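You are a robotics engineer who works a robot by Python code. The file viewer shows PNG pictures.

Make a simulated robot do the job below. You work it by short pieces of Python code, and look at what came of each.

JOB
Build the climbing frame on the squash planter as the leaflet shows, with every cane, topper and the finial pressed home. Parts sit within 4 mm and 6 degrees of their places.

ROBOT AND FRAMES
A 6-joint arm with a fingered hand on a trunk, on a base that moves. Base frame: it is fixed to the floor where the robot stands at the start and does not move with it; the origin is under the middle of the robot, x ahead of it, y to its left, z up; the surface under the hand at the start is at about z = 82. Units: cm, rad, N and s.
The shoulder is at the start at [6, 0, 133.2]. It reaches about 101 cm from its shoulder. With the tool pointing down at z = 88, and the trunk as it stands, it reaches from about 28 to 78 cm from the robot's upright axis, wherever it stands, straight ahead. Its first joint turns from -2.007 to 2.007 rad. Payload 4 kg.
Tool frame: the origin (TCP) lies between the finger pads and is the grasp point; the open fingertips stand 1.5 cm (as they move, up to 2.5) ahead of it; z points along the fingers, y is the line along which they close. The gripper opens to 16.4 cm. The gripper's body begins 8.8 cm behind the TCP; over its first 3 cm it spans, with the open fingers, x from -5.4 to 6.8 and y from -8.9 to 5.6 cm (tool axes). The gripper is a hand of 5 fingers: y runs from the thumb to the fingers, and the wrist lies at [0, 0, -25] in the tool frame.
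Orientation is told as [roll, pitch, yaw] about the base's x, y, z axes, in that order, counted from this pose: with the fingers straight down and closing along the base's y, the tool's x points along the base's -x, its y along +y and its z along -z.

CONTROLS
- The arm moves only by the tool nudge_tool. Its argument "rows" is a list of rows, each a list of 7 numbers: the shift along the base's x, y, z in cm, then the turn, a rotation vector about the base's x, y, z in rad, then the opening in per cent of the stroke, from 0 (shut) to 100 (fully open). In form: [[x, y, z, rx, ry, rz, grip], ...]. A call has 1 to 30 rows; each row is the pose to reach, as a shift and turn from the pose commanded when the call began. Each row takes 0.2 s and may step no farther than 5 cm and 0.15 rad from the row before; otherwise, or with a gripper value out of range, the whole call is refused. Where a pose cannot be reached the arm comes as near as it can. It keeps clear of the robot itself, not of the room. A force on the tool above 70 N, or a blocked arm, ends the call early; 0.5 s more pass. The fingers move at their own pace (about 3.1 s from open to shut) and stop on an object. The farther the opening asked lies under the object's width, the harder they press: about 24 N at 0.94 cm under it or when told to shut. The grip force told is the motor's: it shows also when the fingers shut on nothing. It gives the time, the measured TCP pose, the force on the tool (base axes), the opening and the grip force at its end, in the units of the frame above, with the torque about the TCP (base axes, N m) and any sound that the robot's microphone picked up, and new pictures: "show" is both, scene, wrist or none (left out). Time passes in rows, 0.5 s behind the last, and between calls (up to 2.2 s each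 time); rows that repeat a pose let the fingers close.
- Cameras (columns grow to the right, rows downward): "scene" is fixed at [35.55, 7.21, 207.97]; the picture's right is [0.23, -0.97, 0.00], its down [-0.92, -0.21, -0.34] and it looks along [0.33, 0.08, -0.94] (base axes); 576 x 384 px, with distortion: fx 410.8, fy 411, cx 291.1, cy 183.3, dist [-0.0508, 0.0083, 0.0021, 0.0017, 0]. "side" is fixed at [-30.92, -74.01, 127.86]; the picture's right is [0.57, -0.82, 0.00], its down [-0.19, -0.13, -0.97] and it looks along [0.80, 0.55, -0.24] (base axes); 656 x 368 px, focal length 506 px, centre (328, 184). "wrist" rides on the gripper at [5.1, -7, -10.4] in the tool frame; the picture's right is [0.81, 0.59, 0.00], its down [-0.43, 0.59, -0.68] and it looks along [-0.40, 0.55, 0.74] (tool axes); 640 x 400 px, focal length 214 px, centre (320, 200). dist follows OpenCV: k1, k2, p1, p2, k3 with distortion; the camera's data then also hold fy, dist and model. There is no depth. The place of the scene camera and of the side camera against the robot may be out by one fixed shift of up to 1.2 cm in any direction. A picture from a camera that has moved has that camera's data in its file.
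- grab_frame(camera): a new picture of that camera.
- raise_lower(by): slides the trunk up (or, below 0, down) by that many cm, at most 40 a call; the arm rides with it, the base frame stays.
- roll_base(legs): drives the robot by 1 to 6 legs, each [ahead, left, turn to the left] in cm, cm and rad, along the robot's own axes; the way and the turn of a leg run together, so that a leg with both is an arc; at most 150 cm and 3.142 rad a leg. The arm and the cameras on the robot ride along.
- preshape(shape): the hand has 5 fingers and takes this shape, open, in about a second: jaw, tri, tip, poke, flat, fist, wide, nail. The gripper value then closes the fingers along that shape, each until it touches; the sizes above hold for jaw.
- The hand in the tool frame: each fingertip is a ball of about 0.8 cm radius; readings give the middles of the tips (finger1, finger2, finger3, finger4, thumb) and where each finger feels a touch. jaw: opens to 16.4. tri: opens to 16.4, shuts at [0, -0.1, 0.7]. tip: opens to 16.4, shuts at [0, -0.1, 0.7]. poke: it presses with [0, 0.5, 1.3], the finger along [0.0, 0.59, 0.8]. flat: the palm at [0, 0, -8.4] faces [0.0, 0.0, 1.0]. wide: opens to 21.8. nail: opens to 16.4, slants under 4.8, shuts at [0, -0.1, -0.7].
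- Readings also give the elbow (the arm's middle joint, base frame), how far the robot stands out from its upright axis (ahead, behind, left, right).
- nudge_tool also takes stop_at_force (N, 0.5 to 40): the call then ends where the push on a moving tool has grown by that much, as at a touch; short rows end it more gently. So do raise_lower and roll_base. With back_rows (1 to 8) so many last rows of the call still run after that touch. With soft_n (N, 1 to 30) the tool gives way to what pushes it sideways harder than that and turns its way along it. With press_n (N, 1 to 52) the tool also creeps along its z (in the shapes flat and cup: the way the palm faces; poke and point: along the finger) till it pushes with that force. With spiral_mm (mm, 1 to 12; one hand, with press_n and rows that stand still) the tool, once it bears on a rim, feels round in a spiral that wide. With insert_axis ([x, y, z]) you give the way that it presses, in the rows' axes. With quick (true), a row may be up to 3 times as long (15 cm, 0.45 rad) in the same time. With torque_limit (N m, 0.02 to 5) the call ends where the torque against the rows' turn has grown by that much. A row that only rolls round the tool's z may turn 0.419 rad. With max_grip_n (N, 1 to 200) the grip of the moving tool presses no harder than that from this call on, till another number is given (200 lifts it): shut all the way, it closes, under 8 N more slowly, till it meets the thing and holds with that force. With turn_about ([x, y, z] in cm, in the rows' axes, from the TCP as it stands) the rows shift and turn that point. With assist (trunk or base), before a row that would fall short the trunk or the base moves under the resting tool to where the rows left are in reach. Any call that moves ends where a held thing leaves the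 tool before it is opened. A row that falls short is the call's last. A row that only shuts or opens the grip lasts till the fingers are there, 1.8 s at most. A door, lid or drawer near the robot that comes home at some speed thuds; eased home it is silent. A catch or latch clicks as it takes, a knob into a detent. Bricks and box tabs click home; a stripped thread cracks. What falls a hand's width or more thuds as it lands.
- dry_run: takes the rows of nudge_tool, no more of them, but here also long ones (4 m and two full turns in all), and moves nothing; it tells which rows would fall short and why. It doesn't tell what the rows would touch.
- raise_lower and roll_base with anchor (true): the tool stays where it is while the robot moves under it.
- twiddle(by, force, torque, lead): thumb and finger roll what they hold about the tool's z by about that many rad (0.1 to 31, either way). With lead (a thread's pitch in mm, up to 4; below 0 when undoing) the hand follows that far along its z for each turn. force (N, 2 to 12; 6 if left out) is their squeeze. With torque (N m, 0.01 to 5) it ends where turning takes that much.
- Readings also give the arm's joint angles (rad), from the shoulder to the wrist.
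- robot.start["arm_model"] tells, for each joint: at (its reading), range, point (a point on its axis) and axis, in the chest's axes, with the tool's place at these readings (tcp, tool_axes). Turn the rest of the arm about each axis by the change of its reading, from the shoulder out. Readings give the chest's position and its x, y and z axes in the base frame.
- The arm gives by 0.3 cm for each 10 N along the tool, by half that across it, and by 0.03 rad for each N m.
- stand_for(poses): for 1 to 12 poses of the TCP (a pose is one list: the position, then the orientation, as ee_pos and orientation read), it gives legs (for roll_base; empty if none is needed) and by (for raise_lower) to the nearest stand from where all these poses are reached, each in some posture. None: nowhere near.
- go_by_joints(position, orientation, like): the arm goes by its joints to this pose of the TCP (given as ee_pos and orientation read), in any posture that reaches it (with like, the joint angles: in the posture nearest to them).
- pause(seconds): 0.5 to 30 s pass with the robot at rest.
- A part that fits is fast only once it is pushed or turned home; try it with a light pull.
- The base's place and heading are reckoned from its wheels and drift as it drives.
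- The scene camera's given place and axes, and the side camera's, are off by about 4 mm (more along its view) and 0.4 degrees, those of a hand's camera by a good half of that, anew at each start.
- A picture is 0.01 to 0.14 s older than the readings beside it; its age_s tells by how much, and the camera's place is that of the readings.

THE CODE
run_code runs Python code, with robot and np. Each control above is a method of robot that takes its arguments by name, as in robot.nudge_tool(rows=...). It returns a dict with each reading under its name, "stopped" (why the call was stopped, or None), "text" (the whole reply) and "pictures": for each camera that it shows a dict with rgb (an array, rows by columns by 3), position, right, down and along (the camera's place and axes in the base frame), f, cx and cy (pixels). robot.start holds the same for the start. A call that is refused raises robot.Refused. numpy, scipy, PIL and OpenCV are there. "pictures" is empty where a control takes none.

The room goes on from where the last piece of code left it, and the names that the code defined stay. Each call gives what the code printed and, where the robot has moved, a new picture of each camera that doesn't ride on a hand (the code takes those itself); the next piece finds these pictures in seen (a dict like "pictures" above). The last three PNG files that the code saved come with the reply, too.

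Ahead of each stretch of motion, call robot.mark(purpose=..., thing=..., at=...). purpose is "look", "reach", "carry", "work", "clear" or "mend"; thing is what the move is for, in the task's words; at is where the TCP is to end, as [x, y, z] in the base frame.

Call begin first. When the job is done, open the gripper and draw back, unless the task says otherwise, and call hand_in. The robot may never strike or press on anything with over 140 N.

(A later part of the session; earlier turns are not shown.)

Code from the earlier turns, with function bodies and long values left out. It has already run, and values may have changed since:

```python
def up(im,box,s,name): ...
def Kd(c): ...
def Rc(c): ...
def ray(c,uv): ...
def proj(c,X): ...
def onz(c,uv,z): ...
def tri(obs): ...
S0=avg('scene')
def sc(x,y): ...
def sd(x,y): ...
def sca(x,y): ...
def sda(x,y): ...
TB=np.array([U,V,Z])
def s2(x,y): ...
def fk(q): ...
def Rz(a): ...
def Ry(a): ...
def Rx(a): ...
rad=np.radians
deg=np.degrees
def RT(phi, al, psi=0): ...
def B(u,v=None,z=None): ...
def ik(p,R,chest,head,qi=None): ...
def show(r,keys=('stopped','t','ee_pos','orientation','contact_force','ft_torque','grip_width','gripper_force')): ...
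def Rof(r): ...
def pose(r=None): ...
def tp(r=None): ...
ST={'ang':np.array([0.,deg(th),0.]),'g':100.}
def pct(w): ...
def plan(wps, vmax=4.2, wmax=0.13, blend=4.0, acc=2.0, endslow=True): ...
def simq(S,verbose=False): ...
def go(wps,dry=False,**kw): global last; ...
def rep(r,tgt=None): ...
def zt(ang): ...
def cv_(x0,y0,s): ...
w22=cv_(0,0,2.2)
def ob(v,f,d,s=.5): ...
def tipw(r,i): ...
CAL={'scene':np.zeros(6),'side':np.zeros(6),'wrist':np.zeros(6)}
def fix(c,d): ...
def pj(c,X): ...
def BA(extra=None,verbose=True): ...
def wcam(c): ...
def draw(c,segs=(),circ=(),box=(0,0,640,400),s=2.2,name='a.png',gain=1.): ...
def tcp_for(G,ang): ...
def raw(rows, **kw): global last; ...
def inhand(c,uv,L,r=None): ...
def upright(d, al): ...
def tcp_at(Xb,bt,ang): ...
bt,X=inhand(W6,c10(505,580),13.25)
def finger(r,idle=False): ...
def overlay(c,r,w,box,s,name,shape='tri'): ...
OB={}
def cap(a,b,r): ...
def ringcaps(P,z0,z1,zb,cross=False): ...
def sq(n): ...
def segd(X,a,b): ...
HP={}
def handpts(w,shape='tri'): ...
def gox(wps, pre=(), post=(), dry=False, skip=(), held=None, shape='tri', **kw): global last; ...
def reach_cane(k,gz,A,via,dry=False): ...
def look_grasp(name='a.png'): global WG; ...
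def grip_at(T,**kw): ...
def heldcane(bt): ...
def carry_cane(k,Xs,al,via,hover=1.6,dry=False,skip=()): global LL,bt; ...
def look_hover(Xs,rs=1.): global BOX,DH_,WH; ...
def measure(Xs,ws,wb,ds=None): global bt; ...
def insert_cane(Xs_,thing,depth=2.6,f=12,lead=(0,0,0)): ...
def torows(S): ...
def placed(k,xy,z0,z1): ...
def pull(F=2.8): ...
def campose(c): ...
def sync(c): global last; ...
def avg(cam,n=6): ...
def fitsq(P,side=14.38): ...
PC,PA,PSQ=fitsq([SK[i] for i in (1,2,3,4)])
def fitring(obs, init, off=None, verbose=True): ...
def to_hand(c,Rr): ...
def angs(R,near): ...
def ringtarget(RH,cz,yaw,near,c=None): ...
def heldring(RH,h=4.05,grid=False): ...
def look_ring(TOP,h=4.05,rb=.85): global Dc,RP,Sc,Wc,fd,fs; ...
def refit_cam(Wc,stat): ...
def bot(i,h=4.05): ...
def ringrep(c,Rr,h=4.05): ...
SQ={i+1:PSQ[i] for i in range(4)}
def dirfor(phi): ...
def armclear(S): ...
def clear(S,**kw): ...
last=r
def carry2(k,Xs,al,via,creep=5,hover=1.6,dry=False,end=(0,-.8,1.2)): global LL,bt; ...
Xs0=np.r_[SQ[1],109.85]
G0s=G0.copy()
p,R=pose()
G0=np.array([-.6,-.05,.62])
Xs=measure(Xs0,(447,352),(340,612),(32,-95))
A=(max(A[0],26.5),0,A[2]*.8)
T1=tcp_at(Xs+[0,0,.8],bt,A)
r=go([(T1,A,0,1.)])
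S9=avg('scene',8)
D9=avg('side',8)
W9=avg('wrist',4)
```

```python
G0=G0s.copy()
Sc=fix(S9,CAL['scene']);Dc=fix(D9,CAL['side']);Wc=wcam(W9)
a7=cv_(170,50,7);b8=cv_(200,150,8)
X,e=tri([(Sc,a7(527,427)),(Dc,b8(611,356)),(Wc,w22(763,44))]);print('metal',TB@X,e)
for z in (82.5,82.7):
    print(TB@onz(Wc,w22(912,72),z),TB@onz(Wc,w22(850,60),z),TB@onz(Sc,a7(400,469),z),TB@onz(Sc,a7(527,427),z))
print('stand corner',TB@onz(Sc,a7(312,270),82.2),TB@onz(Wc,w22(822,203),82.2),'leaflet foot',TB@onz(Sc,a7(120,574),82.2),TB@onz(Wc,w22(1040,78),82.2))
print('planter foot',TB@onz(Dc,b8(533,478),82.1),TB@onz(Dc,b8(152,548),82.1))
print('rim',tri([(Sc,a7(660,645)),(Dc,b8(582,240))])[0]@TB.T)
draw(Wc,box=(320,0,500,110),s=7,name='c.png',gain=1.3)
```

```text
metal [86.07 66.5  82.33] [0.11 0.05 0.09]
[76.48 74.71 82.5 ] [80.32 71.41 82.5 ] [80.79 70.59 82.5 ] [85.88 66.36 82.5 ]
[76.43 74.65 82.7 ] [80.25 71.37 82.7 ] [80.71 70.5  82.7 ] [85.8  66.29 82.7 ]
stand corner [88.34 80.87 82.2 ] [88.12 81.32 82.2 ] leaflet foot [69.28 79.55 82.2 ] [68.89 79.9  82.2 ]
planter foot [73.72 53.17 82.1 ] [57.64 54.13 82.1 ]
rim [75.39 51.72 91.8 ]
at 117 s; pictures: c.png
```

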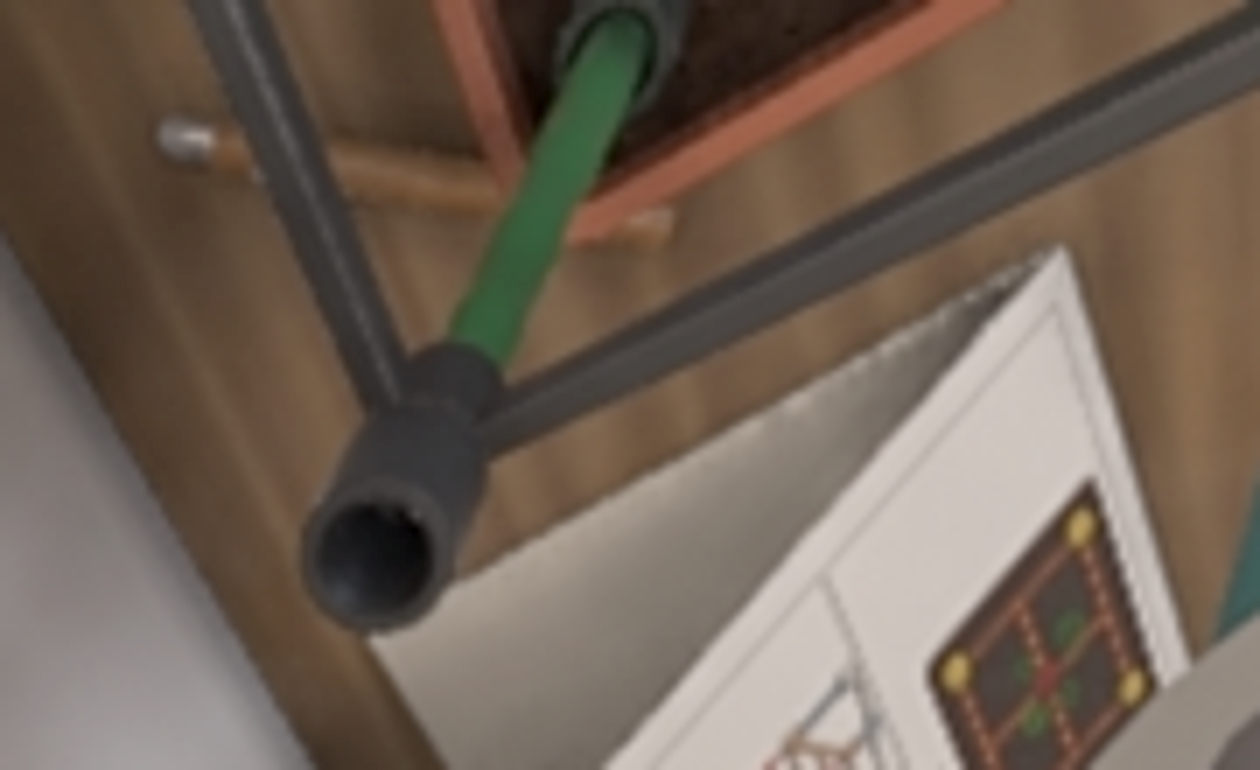

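```python
MT=np.array([86.0,66.45,82.55]);FT=np.array([76.45,74.7,82.55]);CD=(FT-MT)/np.linalg.norm(FT-MT)
def planter_d(X):
    q=(X[:,:2]-PC)@Rz(rad(PA))[:2,:2];z=X[:,2]
    def box(h,z0,z1):
        e=np.abs(q)-(h[:,None]-.8);dxy=np.linalg.norm(np.maximum(e,0),axis=1)+np.minimum(e.max(1),0)-.8
        dz=np.maximum(z0-z,z-z1);return np.hypot(np.maximum(dxy,0),np.maximum(dz,0))+np.minimum(np.maximum(dxy,dz),0)
    return np.minimum(box(np.interp(z,[82,90.3],[8.4,9.4]),82,90.5),box(np.full(len(z),9.9),90.2,91.9))
OB['leaflet']=[cap([69.2+14.5*s,79.8+1*s,82.2+26*s],[66+14.5*s,122,82+26*s],.2) for s in np.linspace(0,1,25)]+[cap([88.3-4.6*s,81,82.2+26*s],[85-4.6*s,123,82+26*s],.2) for s in np.linspace(0,1,20)]+[cap([69.2,79.8,82.2],[88.3,81,82.2],.2)]
OB.pop('planter',None);OB.pop('n1',None)
def dists(X,skip=()):
    D={'wall':92.5-X[:,0],'board':X[:,2]-np.where(X[:,1]<31.5,82.5,82.1),'planter':planter_d(X),
       'shelf':np.hypot(np.maximum(68.4-X[:,0],0),np.maximum(147.5-X[:,2],0))-np.maximum(np.minimum(X[:,0]-68.4,X[:,2]-147.5),0)}
    for k,L in OB.items():
        if k not in skip: D[k]=np.min([segd(X,a,b)-r for a,b,r in L],0)
    return {k:v for k,v in D.items() if k not in skip}
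def _clear(S,shape='tri',skip=(),held=None,top=4,wmin=.8):
    best={};S=np.atleast_2d(S)
    if len(S)>1: S=np.array([S[i]+(S[i+1]-S[i])*t for i in range(len(S)-1) for t in(0,.33,.67)]+[S[-1]])
    for n,s in enumerate(S):
        w=round(max(s[6]*.1642,wmin),1)
        if (w,shape) not in HP: HP[w,shape]=handpts(w,shape)
        h=HP[w,shape]
        if held is not None: h=np.vstack([h,held])
        X=s[:3]+h[:,:3]@(TB@RT(*s[3:6])).T
        for k,d in dists(X,skip).items():
            d=d-h[:,3];i=d.argmin()
            if k not in best or d[i]<best[k][0]: best[k]=(round(float(d[i]),2),int(h[i,4]),round(n/3,1))
    return sorted(best.items(),key=lambda x:x[1][0])[:top]
def foreclear(el,wr):
    X=el+(wr-el)*np.linspace(0,1,30)[:,None];rr=np.interp(np.linspace(0,1,30),[0,.15,.5,1],[6.5,5,4.3,4.0])
    D=dists(X);k=min(D,key=lambda k:(D[k]-rr).min());return k,round(float((D[k]-rr).min()),2)
def armclear(S):
    return min(foreclear(el,wr)[1] for e,el,wr in simq(S)[2])
for s in (1.4,2.2,3):
    for yaw in (-41,-50,-58):
        for tilt in ((0,0),(5,139),(4,-131)):
            A=(tilt[0],tilt[1],yaw-tilt[1]);T=tcp_for(MT+s*CD+[0,0,.35],A)
            print(s,yaw,tilt,clear(np.r_[T,A,pct(2.4)],skip=['board'],top=3))
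Sc0=fix(S0,CAL['scene'])
print('bin pedal',TB@onz(Sc0,s2(345,625),3),'bin foot',TB@onz(Sc0,s2(335,590),2),TB@onz(Sc0,s2(275,655),2),'lid',TB@onz(Sc0,s2(205,560),40))
A=(0,0,-45);T=tcp_for(MT+1.6*CD+[0,0,.35],A)
for bu,bv in ((10,24),(13,36),(13,42),(13,48)):
    for cz in (119,125,131):
        q,e,pts=ik(B(T),RT(*A),B(bu,bv,cz),0);print(bu,bv,cz,q,round(e,2),foreclear(TB@pts[3],TB@pts[5]))
```

```text
1.4 -41 (0, 0) [('planter', (0.08, 1, 0.0)), ('wall', (0.63, 4, 0.0)), ('g1', (1.83, 7, 0.0))]
1.4 -41 (5, 139) [('planter', (-0.12, 1, 0.0)), ('wall', (0.55, 4, 0.0)), ('g1', (2.84, 7, 0.0))]
1.4 -41 (4, -131) [('planter', (0.33, 1, 0.0)), ('wall', (0.55, 4, 0.0)), ('g1', (1.7, 7, 0.0))]
1.4 -50 (0, 0) [('g1', (0.62, 7, 0.0)), ('planter', (0.9, 7, 0.0)), ('wall', (1.14, 3, 0.0))]
1.4 -50 (5, 139) [('wall', (0.85, 3, 0.0)), ('planter', (1.1, 1, 0.0)), ('g1', (1.65, 7, 0.0))]
1.4 -50 (4, -131) [('g1', (0.7, 7, 0.0)), ('wall', (0.94, 3, 0.0)), ('planter', (1.32, 7, 0.0))]
1.4 -58 (0, 0) [('g1', (-0.04, 7, 0.0)), ('planter', (0.9, 7, 0.0)), ('wall', (1.14, 3, 0.0))]
1.4 -58 (5, 139) [('wall', (0.85, 3, 0.0)), ('g1', (0.94, 7, 0.0)), ('planter', (1.49, 7, 0.0))]
1.4 -58 (4, -131) [('g1', (0.39, 7, 0.0)), ('wall', (0.94, 3, 0.0)), ('planter', (1.25, 7, 0.0))]
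2.2 -41 (0, 0) [('planter', (0.2, 1, 0.0)), ('g1', (1.07, 7, 0.0)), ('wall', (1.24, 4, 0.0))]
2.2 -41 (5, 139) [('planter', (0.01, 1, 0.0)), ('wall', (1.16, 4, 0.0)), ('g1', (2.06, 7, 0.0))]
2.2 -41 (4, -131) [('planter', (0.48, 1, 0.0)), ('g1', (0.91, 7, 0.0)), ('wall', (1.15, 4, 0.0))]
2.2 -50 (0, 0) [('g1', (-0.18, 7, 0.0)), ('planter', (0.9, 7, 0.0)), ('wall', (1.75, 3, 0.0))]
2.2 -50 (5, 139) [('g1', (0.85, 7, 0.0)), ('planter', (0.87, 1, 0.0)), ('wall', (1.46, 3, 0.0))]
2.2 -50 (4, -131) [('g1', (-0.06, 7, 0.0)), ('planter', (1.32, 7, 0.0)), ('wall', (1.54, 3, 0.0))]
2.2 -58 (0, 0) [('g1', (-0.75, 7, 0.0)), ('planter', (0.9, 7, 0.0)), ('wall', (1.75, 3, 0.0))]
2.2 -58 (5, 139) [('g1', (0.18, 7, 0.0)), ('wall', (1.46, 3, 0.0)), ('planter', (1.49, 7, 0.0))]
2.2 -58 (4, -131) [('g1', (-0.16, 7, 0.0)), ('planter', (1.25, 7, 0.0)), ('wall', (1.54, 3, 0.0))]
3 -41 (0, 0) [('planter', (-0.04, 1, 0.0)), ('g1', (0.32, 7, 0.0)), ('wall', (1.84, 4, 0.0))]
3 -41 (5, 139) [('planter', (-0.19, 1, 0.0)), ('g1', (1.29, 7, 0.0)), ('wall', (1.76, 4, 0.0))]
3 -41 (4, -131) [('g1', (0.11, 7, 0.0)), ('planter', (0.23, 1, 0.0)), ('wall', (1.76, 4, 0.0))]
3 -50 (0, 0) [('g1', (-0.98, 7, 0.0)), ('planter', (0.84, 1, 0.0)), ('wall', (2.36, 3, 0.0))]
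3 -50 (5, 139) [('g1', (0.05, 7, 0.0)), ('planter', (0.72, 1, 0.0)), ('wall', (2.06, 3, 0.0))]
3 -50 (4, -131) [('g1', (-0.79, 7, 0.0)), ('planter', (1.26, 1, 0.0)), ('wall', (2.15, 3, 0.0))]
3 -58 (0, 0) [('g1', (-1.27, 7, 0.0)), ('planter', (0.9, 7, 0.0)), ('wall', (2.36, 3, 0.0))]
3 -58 (5, 139) [('g1', (-0.55, 7, 0.0)), ('planter', (1.49, 7, 0.0)), ('wall', (2.06, 3, 0.0))]
3 -58 (4, -131) [('g1', (-0.49, 7, 0.0)), ('planter', (1.25, 7, 0.0)), ('wall', (2.15, 3, 0.0))]
bin pedal [ 25.88 102.95   3.  ] bin foot [ 30.65 109.51   2.  ] [ 13.76 112.17   2.  ] lid [ 23.79 115.18  40.  ]
10 24 119 [-0.25  1.6   0.    0.21  0.    1.21 -0.24] 3.4 ('k', -2.3)
10 24 125 [-0.25  1.68  0.    0.21  0.    1.11 -0.24] 4.07 ('k', -1.75)
10 24 131 [-0.25  1.75  0.    0.21  0.    0.99 -0.24] 5.06 ('k', -1.48)
13 36 119 [-0.13  1.31  0.    0.75  0.    1.08 -0.36] 0.0 ('k', 1.09)
13 36 125 [-0.13  1.46  0.    0.63  0.    1.05 -0.36] 0.0 ('k', 1.33)
13 36 131 [-0.13  1.69  0.    0.33  0.    1.12 -0.36] 0.0 ('k', 0.68)
13 42 119 [-0.05  1.22  0.    0.94  0.    0.99 -0.44] 0.0 ('k', 1.2)
13 42 125 [-0.05  1.35  0.    0.85  0.    0.95 -0.44] 0.0 ('k', 1.43)
13 42 131 [-0.05  1.51  0.    0.7   0.    0.94 -0.44] 0.0 ('k', 1.49)
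13 48 119 [ 0.03  1.16  0.    1.06  0.    0.93 -0.52] 0.0 ('k', 1.13)
13 48 125 [ 0.03  1.28  0.    0.98  0.    0.88 -0.52] 0.0 ('k', 1.45)
13 48 131 [ 0.03  1.43  0.    0.86  0.    0.85 -0.52] 0.0 ('k', 1.62)
at 117 s; pictures: none, as the robot has not moved
```

```python
xy=np.array(last['robot x, y, heading']);print(xy,TB@np.r_[xy[:2],0])
d=B(12.8,36.5,0)[:2]-xy[:2];print(d)
robot.mark(purpose='mend',thing='brown cane',at=list(pose()[0]))
r=robot.roll_base(legs=[[float(d[0]),float(d[1]),0]],anchor=True);last=r;rep(r);print(r['robot x, y, heading'],r['chest position'],r['joint angles'])
A=angs(pose()[1],(26,0,7));print(A);ST['ang']=np.array(A)
W10=avg('wrist',4)
draw(wcam(W10),circ=[(B(*SQ[1],109.75),1.),(B(*SQ[1],92.6),1.),(B(MT),.4),(B(FT),.5)],box=(320,0,500,110),s=7,name='c.png',gain=1.3)
OP=pct(2.6)
wps=[([70,47,119],(20,0,-20),OP),([82,40,103],(3,0,-75),OP),([85.3,47,89.5],(0,0,-86),OP),([85.3,62,89],(0,0,-86),OP,2.2)]
S=gox(wps,dry=True,blend=4)
```

```text
[16.57 20.1  -0.  ] [10.07 24.02  0.  ]
[ 6.21 11.16]
t 120.2 uvz [ 73.35  68.78 123.12]  rot err [-0.84  0.62  1.87] F [ 0.02 -0.41 -0.4 ] T [0.01 0.03 0.01] w 0.0 gf 23.7 
[23.19, 31.03, -0.002] [22.91, 31.24, 125.13] [-0.321, 0.3, 0.0, 1.676, -0.379, 0.798, -0.735]
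(np.float64(27.674353140958694), np.float64(-0.0015609861438669074), np.float64(-0.3277562870283361))
rows 24 maxdq 0.12 lim [1.63 0.43 0.57 2.48 0.41 2.09] j6 [0.69 1.  ] clear [('wall', (1.55, 3, 23.0)), ('g1', (2.0, 7, 23.0)), ('g2', (2.12, 7, 16.7)), ('shelf', (2.38, 6, 0.0)), ('forearm-shelf', (3.08, 0, 0))]
at 120 s; pictures: scene, side, c.png
```

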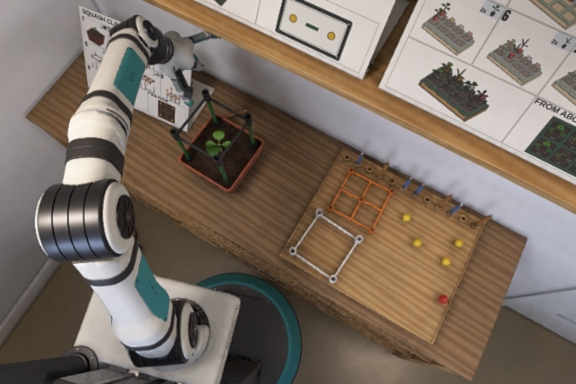

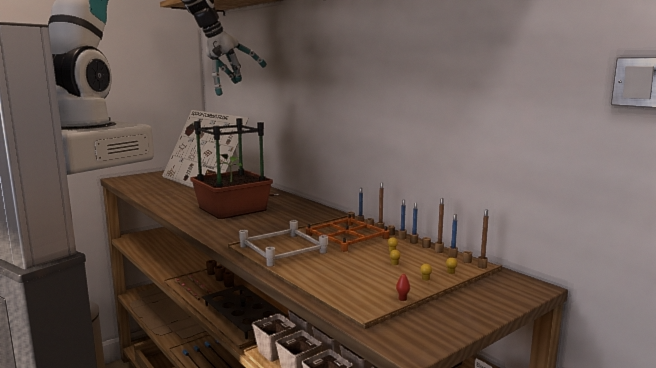

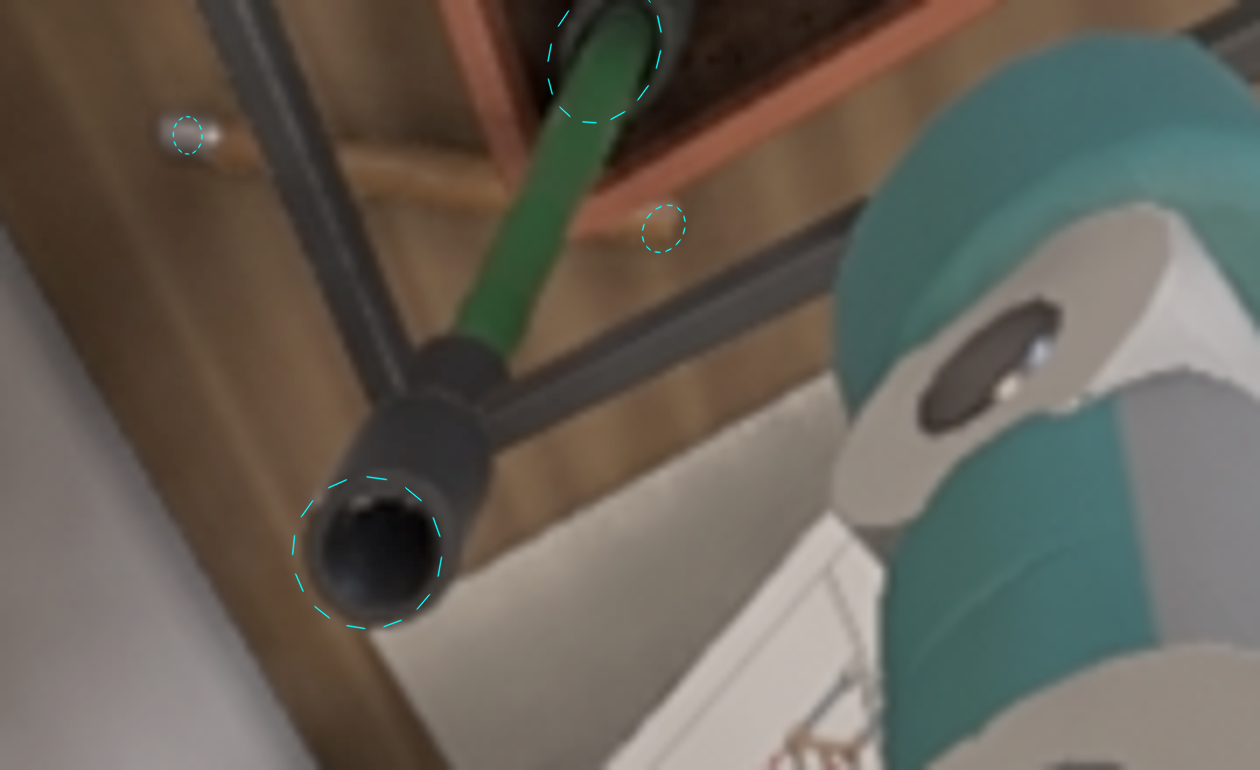

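```python
robot.mark(purpose='mend',thing='brown cane',at=list(B(85.3,62,89)))
r=gox(wps,blend=4)
W11=avg('wrist',4);D11=avg('side',4)
draw(wcam(W11),segs=[(B(MT),B(FT))],circ=[(B(MT),.4),(B(FT),.5)],name='a.png',gain=1.5)
draw(fix(D11,CAL['side']),box=(170,60,350,220),s=6,name='b.png',gain=1.5)
```

```text
rows 24 maxdq 0.12 lim [1.63 0.43 0.57 2.48 0.41 2.09] j6 [0.69 1.  ] clear [('wall', (1.55, 3, 23.0)), ('g1', (2.0, 7, 23.0)), ('g2', (2.12, 7, 16.7)), ('shelf', (2.38, 6, 0.0)), ('forearm-shelf', (3.08, 0, 0))]
t 125.5 uvz [85.3  62.   88.91] err [-0.   -0.   -0.09] rot err [-0.39  0.09 -0.09] F [-0.11  0.7   0.6 ] T [-0.02 -0.01  0.01] w 2.57 gf 0.1 
    joints allow a turn about the tool's z of: [2.618, -3.142]
at 125 s; pictures: scene, side, a.png, b.png
```

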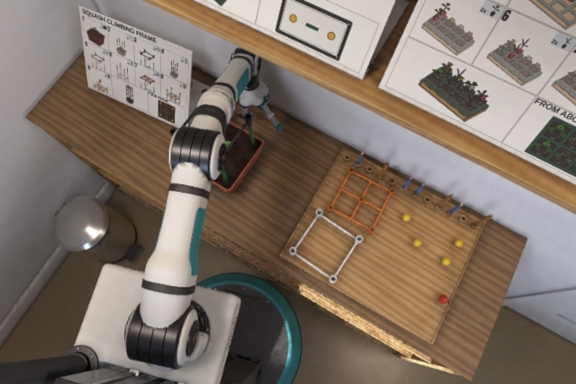

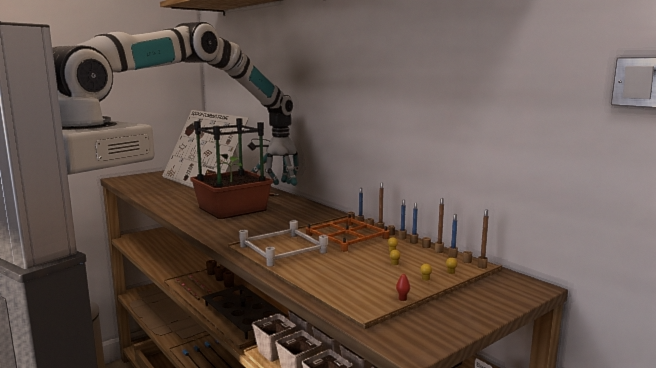

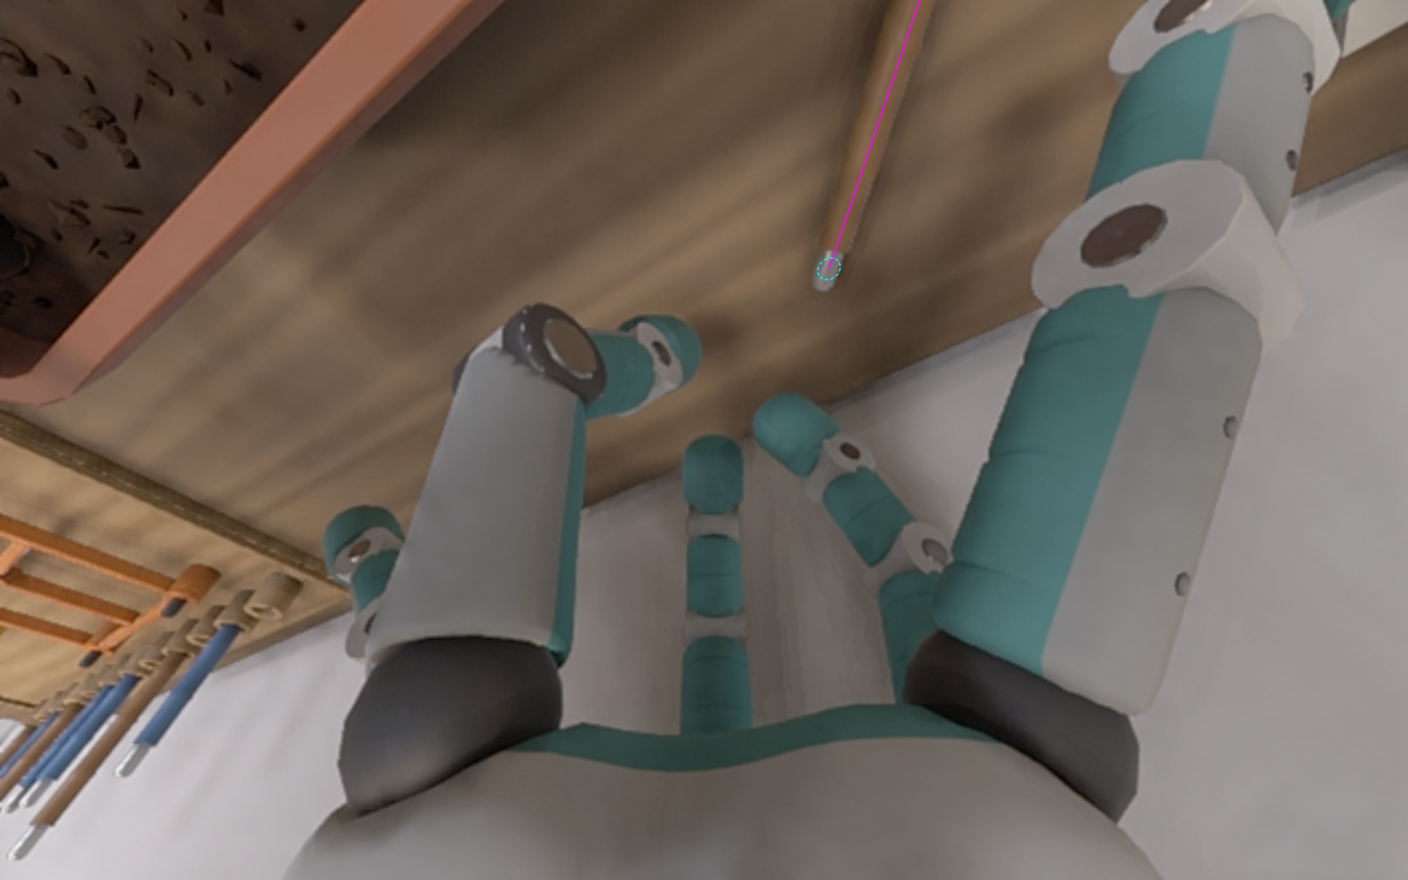

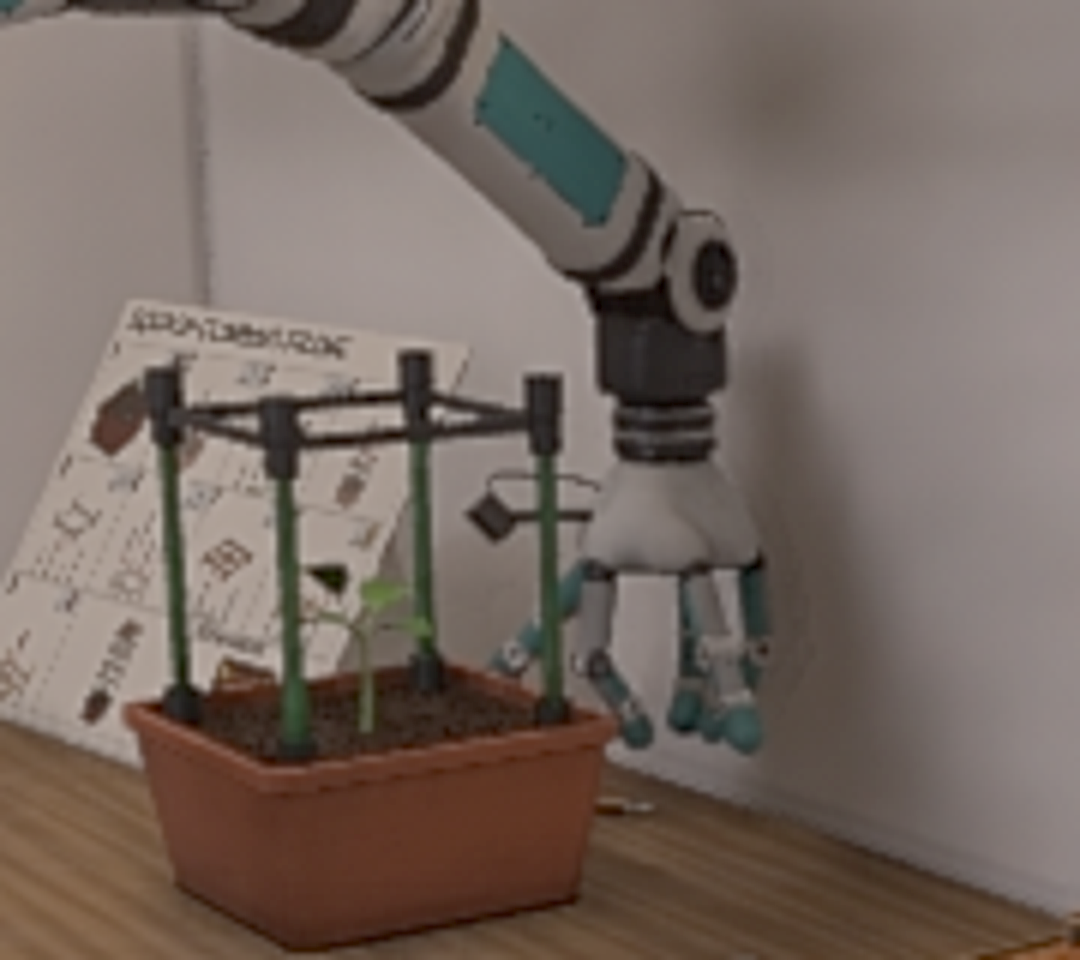

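```python
X,e=tri([(fix(S9,CAL['scene']),a7(527,427)),(fix(D9,CAL['side']),b8(611,356)),(wcam(W9),w22(763,44)),(wcam(W11),w22(826,271)),(wcam(W11),w22(826,271))]);print(TB@X,e)
MT=TB@onz(wcam(W11),w22(826,271),82.55);Q=TB@onz(wcam(W11),w22(909,0),82.55);CD=(Q-MT)/np.linalg.norm(Q-MT);print(MT,Q,deg(np.arctan2(CD[1],CD[0])))
AP=(-4.5,-41,-8)
T=tcp_for(MT+1.9*CD+[0,0,.35],AP);print(T)
ST['ang']=np.array([0,-41,-45.])
wps=[([85.2,67.2,87],(-1,-41,-30),OP,2),(T+[0,0,1.3],AP,OP,1.3)]
S=gox(wps,dry=True,blend=2,wmax=.08)
print(clear(np.r_[T,AP,OP],top=6),foreclear(*simq([np.r_[T,AP,OP]])[2][0][1:]))
```

```text
[86.04 66.41 82.41] [0.11 0.03 0.16 0.08 0.08]
[86.01 66.33 82.55] [80.46 70.89 82.55] 140.6570656371337
[84.58 67.5  83.6 ]
rows 23 maxdq 0.03 lim [1.84 1.25 0.57 2.78 0.29 2.64] j6 [1.   1.12] clear [('planter', (0.23, 1, 22.0)), ('g1', (0.31, 7, 12.0)), ('wall', (0.97, 3, 10.0)), ('board', (1.19, 3, 22.0)), ('forearm-shelf', (2.43, 0, 0))]
[('board', (-0.11, 3, 0.0)), ('planter', (0.77, 1, 0.0)), ('wall', (1.21, 3, 0.0)), ('g1', (1.26, 7, 0.0)), ('plant', (4.88, 7, 0.0)), ('leaflet', (6.12, 1, 0.0))] ('k', 1.43)
at 125 s; pictures: none, as the robot has not moved
```

```python
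OP=pct(3.2)
AP=(-5,-41,-10.5)
T=tcp_for(MT+1.9*CD+[0,0,.35],AP)
wps=[([85.0,66.0,85.6],(-5,-41,-32),OP,2),(T+[0.1,0,1.25],AP,OP,1.3)]
S=gox(wps,dry=True,blend=1,wmax=.11)
print(clear(np.r_[T,AP,OP],top=4))
if min(c[1][0] for c in clear(S))>.45:
    robot.mark(purpose='mend',thing='brown cane',at=list(B(T)))
    r=gox(wps,blend=1,wmax=.11)
    W12=avg('wrist',4);p,R=pose()
    draw(wcam(W12),segs=[(B(MT),B(FT))],circ=[(B(MT),.4),(B(*(tp()+.7*zt(AP))[:2],82.55),.5)],name='a.png',gain=1.5)
```

```text
rows 16 maxdq 0.06 lim [1.86 1.23 0.54 2.78 0.28 2.68] j6 [1.   1.14] clear [('planter', (0.65, 1, 15.0)), ('wall', (0.75, 3, 10.0)), ('g1', (0.84, 7, 9.3)), ('board', (1.1, 3, 15.0)), ('forearm-shelf', (1.93, 0, 0))]
[('board', (-0.15, 3, 0.0)), ('wall', (0.95, 3, 0.0)), ('planter', (1.01, 1, 0.0)), ('g1', (1.07, 7, 0.0))]
rows 16 maxdq 0.06 lim [1.86 1.23 0.54 2.78 0.28 2.68] j6 [1.   1.14] clear [('planter', (0.65, 1, 15.0)), ('wall', (0.75, 3, 10.0)), ('g1', (0.84, 7, 9.3)), ('board', (1.1, 3, 15.0)), ('forearm-shelf', (1.93, 0, 0))]
t 129.9 uvz [84.75 67.45 84.87] err [ 0.06 -0.04  0.02] rot err [ 0.31 -0.12 -0.13] F [-0.03 -0.95  0.1 ] T [-0.01  0.04  0.01] w 3.11 gf 0.0 
    joints allow a turn about the tool's z of: [3.316, -2.618]
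at 130 s; pictures: scene, side, a.png
```

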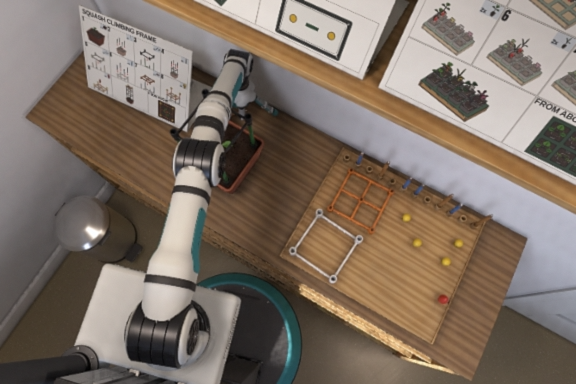

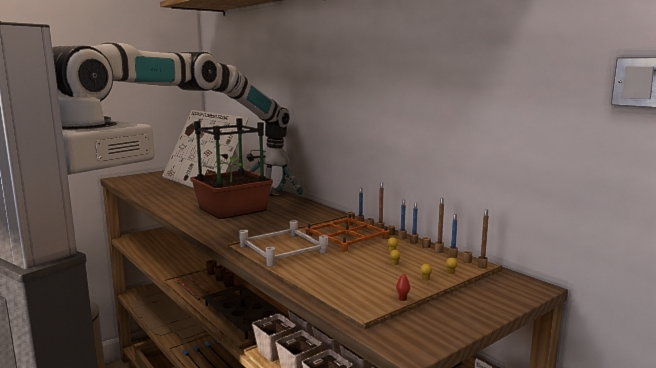

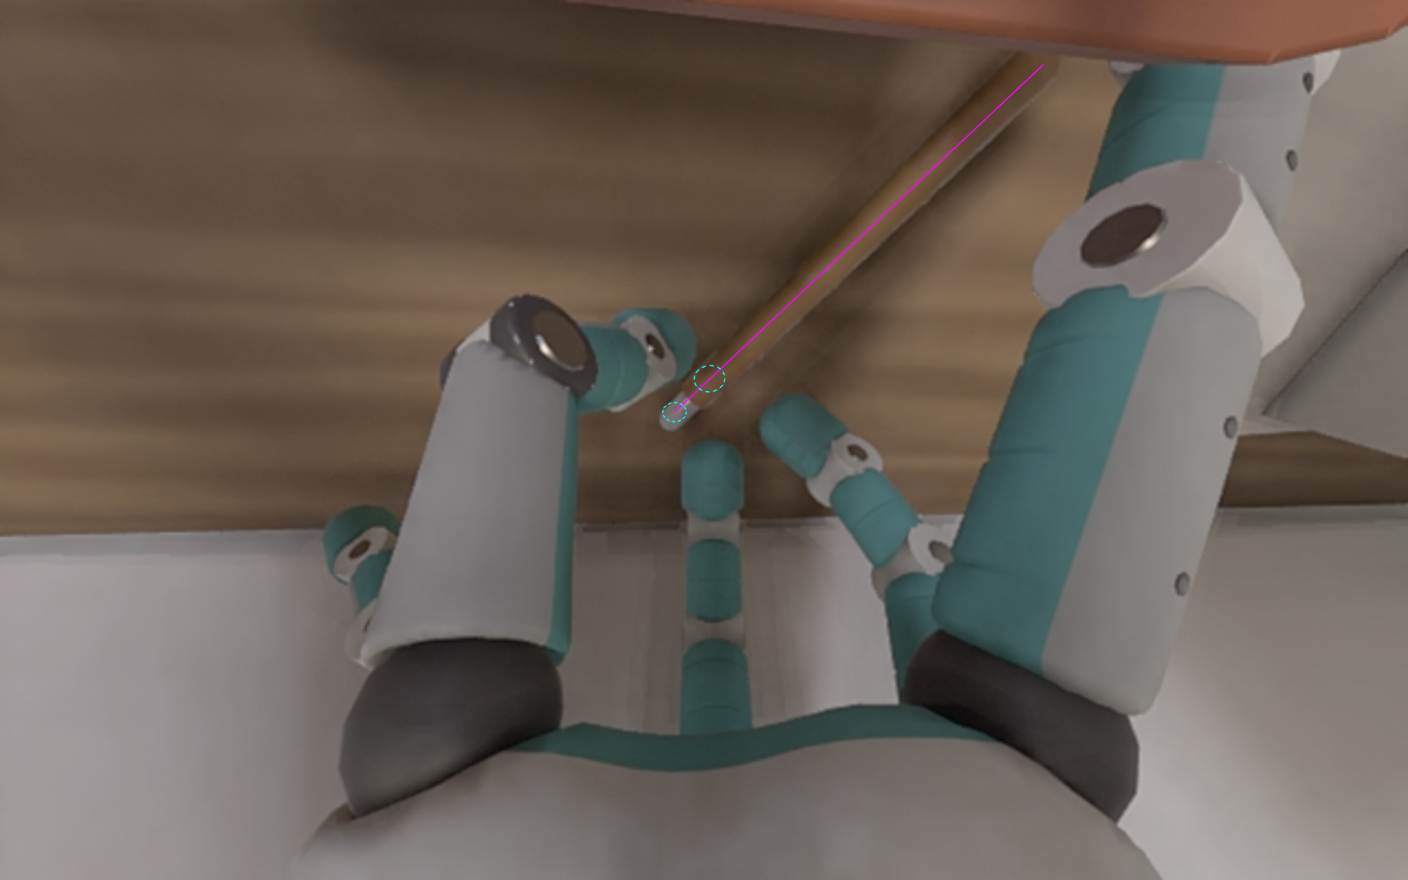

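```python
AP=(-4.5,-41,-8.5)
r=go([(T+[-.05,.05,.4],AP,OP,.4),(T+[-.05,.05,-.7],AP,OP,.25)],blend=.2,stop_at_force=3);ST['ang']=np.array(AP)
print(r['fingertips'])
```

```text
t 131.9 uvz [84.44 67.43 83.74] err [-0.1  -0.11  0.84] rot err [-0.33 -0.51  2.32] F [-0.23 -0.28  2.6 ] T [-0.02 -0.05  0.01] w 3.12 gf 0.1 STOP:stopped in row 7: the force on the tool changed by as much as was asked; the commanded pose now lies on the row's line, as far along as the tool got
    touch: [-, -, [-1.71, 1.54, 1.57], -, -]
    joints allow a turn about the tool's z of: [3.316, -2.618]
    stopped in row 7: the force on the tool changed by as much as was asked; the commanded pose now lies on the row's line, as far along as the tool got
[[11.21, -3.66, -1.01], [1.36, 1.89, 0.67], [-1.49, 1.85, 0.56], [-11.25, -3.69, -1.07], [-0.04, -2.33, 0.71]]
at 132 s; pictures: scene, side
```

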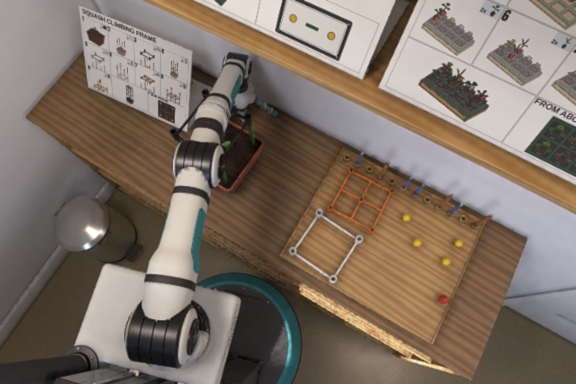

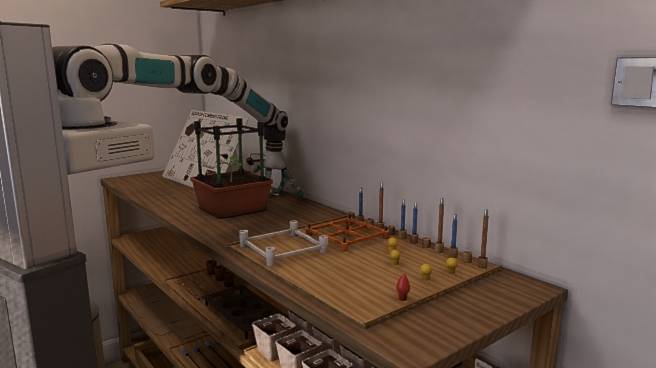

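```python
r=raw([[0,0,0,0],[0,0,0,0],[0,0,0,0]],max_grip_n=9,press_n=3.5)
print(r['fingertips'])
W13=avg('wrist',4);p,R=pose()
draw(wcam(W13),segs=[(p+R@np.array([-2.5,0,.95]),p+R@np.array([10.5,0,1.8]))],box=(220,0,520,260),s=4,name='a.png',gain=1.5)
```

```text
t 133.7 uvz [84.39 67.42 83.78]  rot err [-0.04  0.    0.34] F [0.01 0.32 3.1 ] T [-0.03  0.    0.06] w 0.59 gf 4.9 
    mean force: [0.19, 0.29, 2.93]
    touch: [-, [0.3, 0.46, 0.94], [-0.56, 0.67, 0.88], -, [0.02, -0.7, 0.94]]
    joints allow a turn about the tool's z of: [3.316, -2.618]
[[10.66, -3.5, -0.46], [0.6, 0.8, 0.66], [-0.68, 1.02, 0.59], [-10.32, -3.41, -0.16], [-0.05, -1.09, 0.66]]
at 134 s; pictures: scene, side, a.png
```

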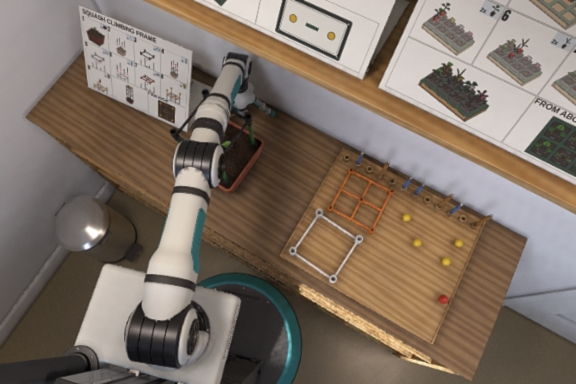

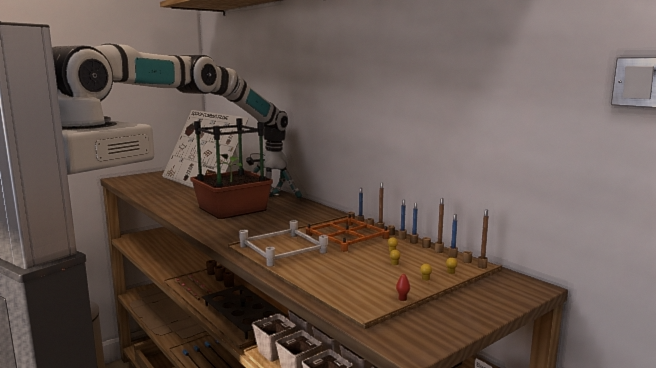

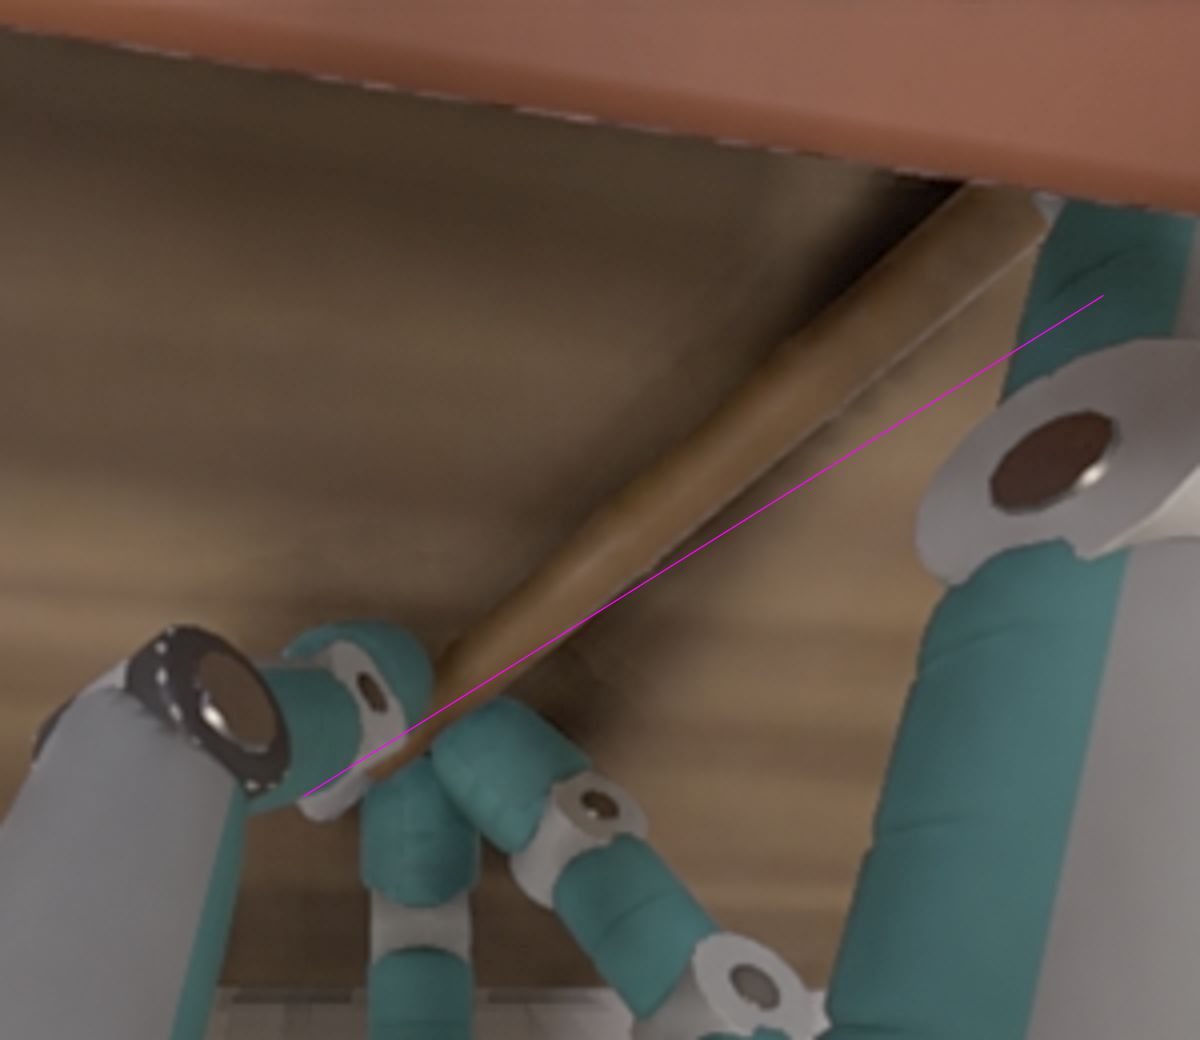

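```python
p=tp();pp,R=pose()
cd=R.T@B(CD);g=np.array([0,-.1,1.15])
hc=np.array([[*(g+cd*s),.5,9] for s in np.linspace(-2.3,10.4,16)])
wps=[(p+[.15,0,1.2],(-5,-41,-11),0,.7),([85.0,66.0,85.8],(-5,-41,-32),0,1.2),([85.2,61,87.8],(-1,-41,-44),0,2),([84.5,48,87.8],(0,-41,-45),0,2.5),([83,41,87],(0,-41,-45),0,2.5)]
S=gox(wps,dry=True,blend=1.5,wmax=.11,held=hc,skip=['board'])
if min(c[1][0] for c in clear(S,held=hc,skip=['board']))>.45:
    robot.mark(purpose='mend',thing='brown cane',at=list(B(wps[-1][0])))
    r=gox(wps,blend=1.5,wmax=.11,held=hc,skip=['board']);print(r['fingertips'])
    W14=avg('wrist',4);p,R=pose();D14=avg('side',4)
    draw(wcam(W14),segs=[(p+R@(g-2.3*cd),p+R@(g+10.4*cd))],box=(220,0,520,260),s=4,name='a.png',gain=1.5)
    draw(fix(D14,CAL['side']),segs=[(p+R@(g-2.3*cd),p+R@(g+10.4*cd))],box=(260,140,370,230),s=9,name='b.png',gain=1.5)
```

```text
rows 27 maxdq 0.07 lim [1.71 1.23 0.55 2.78 0.28 2.65] j6 [0.79 1.13] clear [('planter', (0.54, 1, 0.3)), ('g1', (0.78, 7, 7.7)), ('wall', (1.16, 6, 13.0)), ('g2', (1.51, 7, 22.0)), ('forearm-shelf', (1.94, 0, 0))]
rows 27 maxdq 0.07 lim [1.71 1.23 0.55 2.78 0.28 2.65] j6 [0.79 1.13] clear [('planter', (0.54, 1, 0.3)), ('g1', (0.78, 7, 7.7)), ('wall', (1.16, 6, 13.0)), ('g2', (1.51, 7, 22.0)), ('forearm-shelf', (1.94, 0, 0))]
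t 136.3 uvz [84.79 66.8  85.28] err [ 1.79 25.8  -1.72] rot err [-0.09  0.12 -2.26] F [ 1.4   1.26 -0.3 ] T [-0.01 -0.01  0.  ] w 0.02 gf 0.8 STOP:stopped in row 11: the held thing left the tool; the commanded pose is now the measured one
    joints allow a turn about the tool's z of: [3.142, -2.793]
    stopped in row 11: the held thing left the tool; the commanded pose is now the measured one
[[11.22, -3.57, -1.01], [0.62, 0.61, 1.1], [-0.67, 0.77, 0.79], [-11.25, -3.62, -0.96], [0.01, -0.6, 0.68]]
at 136 s; pictures: scene, side, a.png, b.png
```

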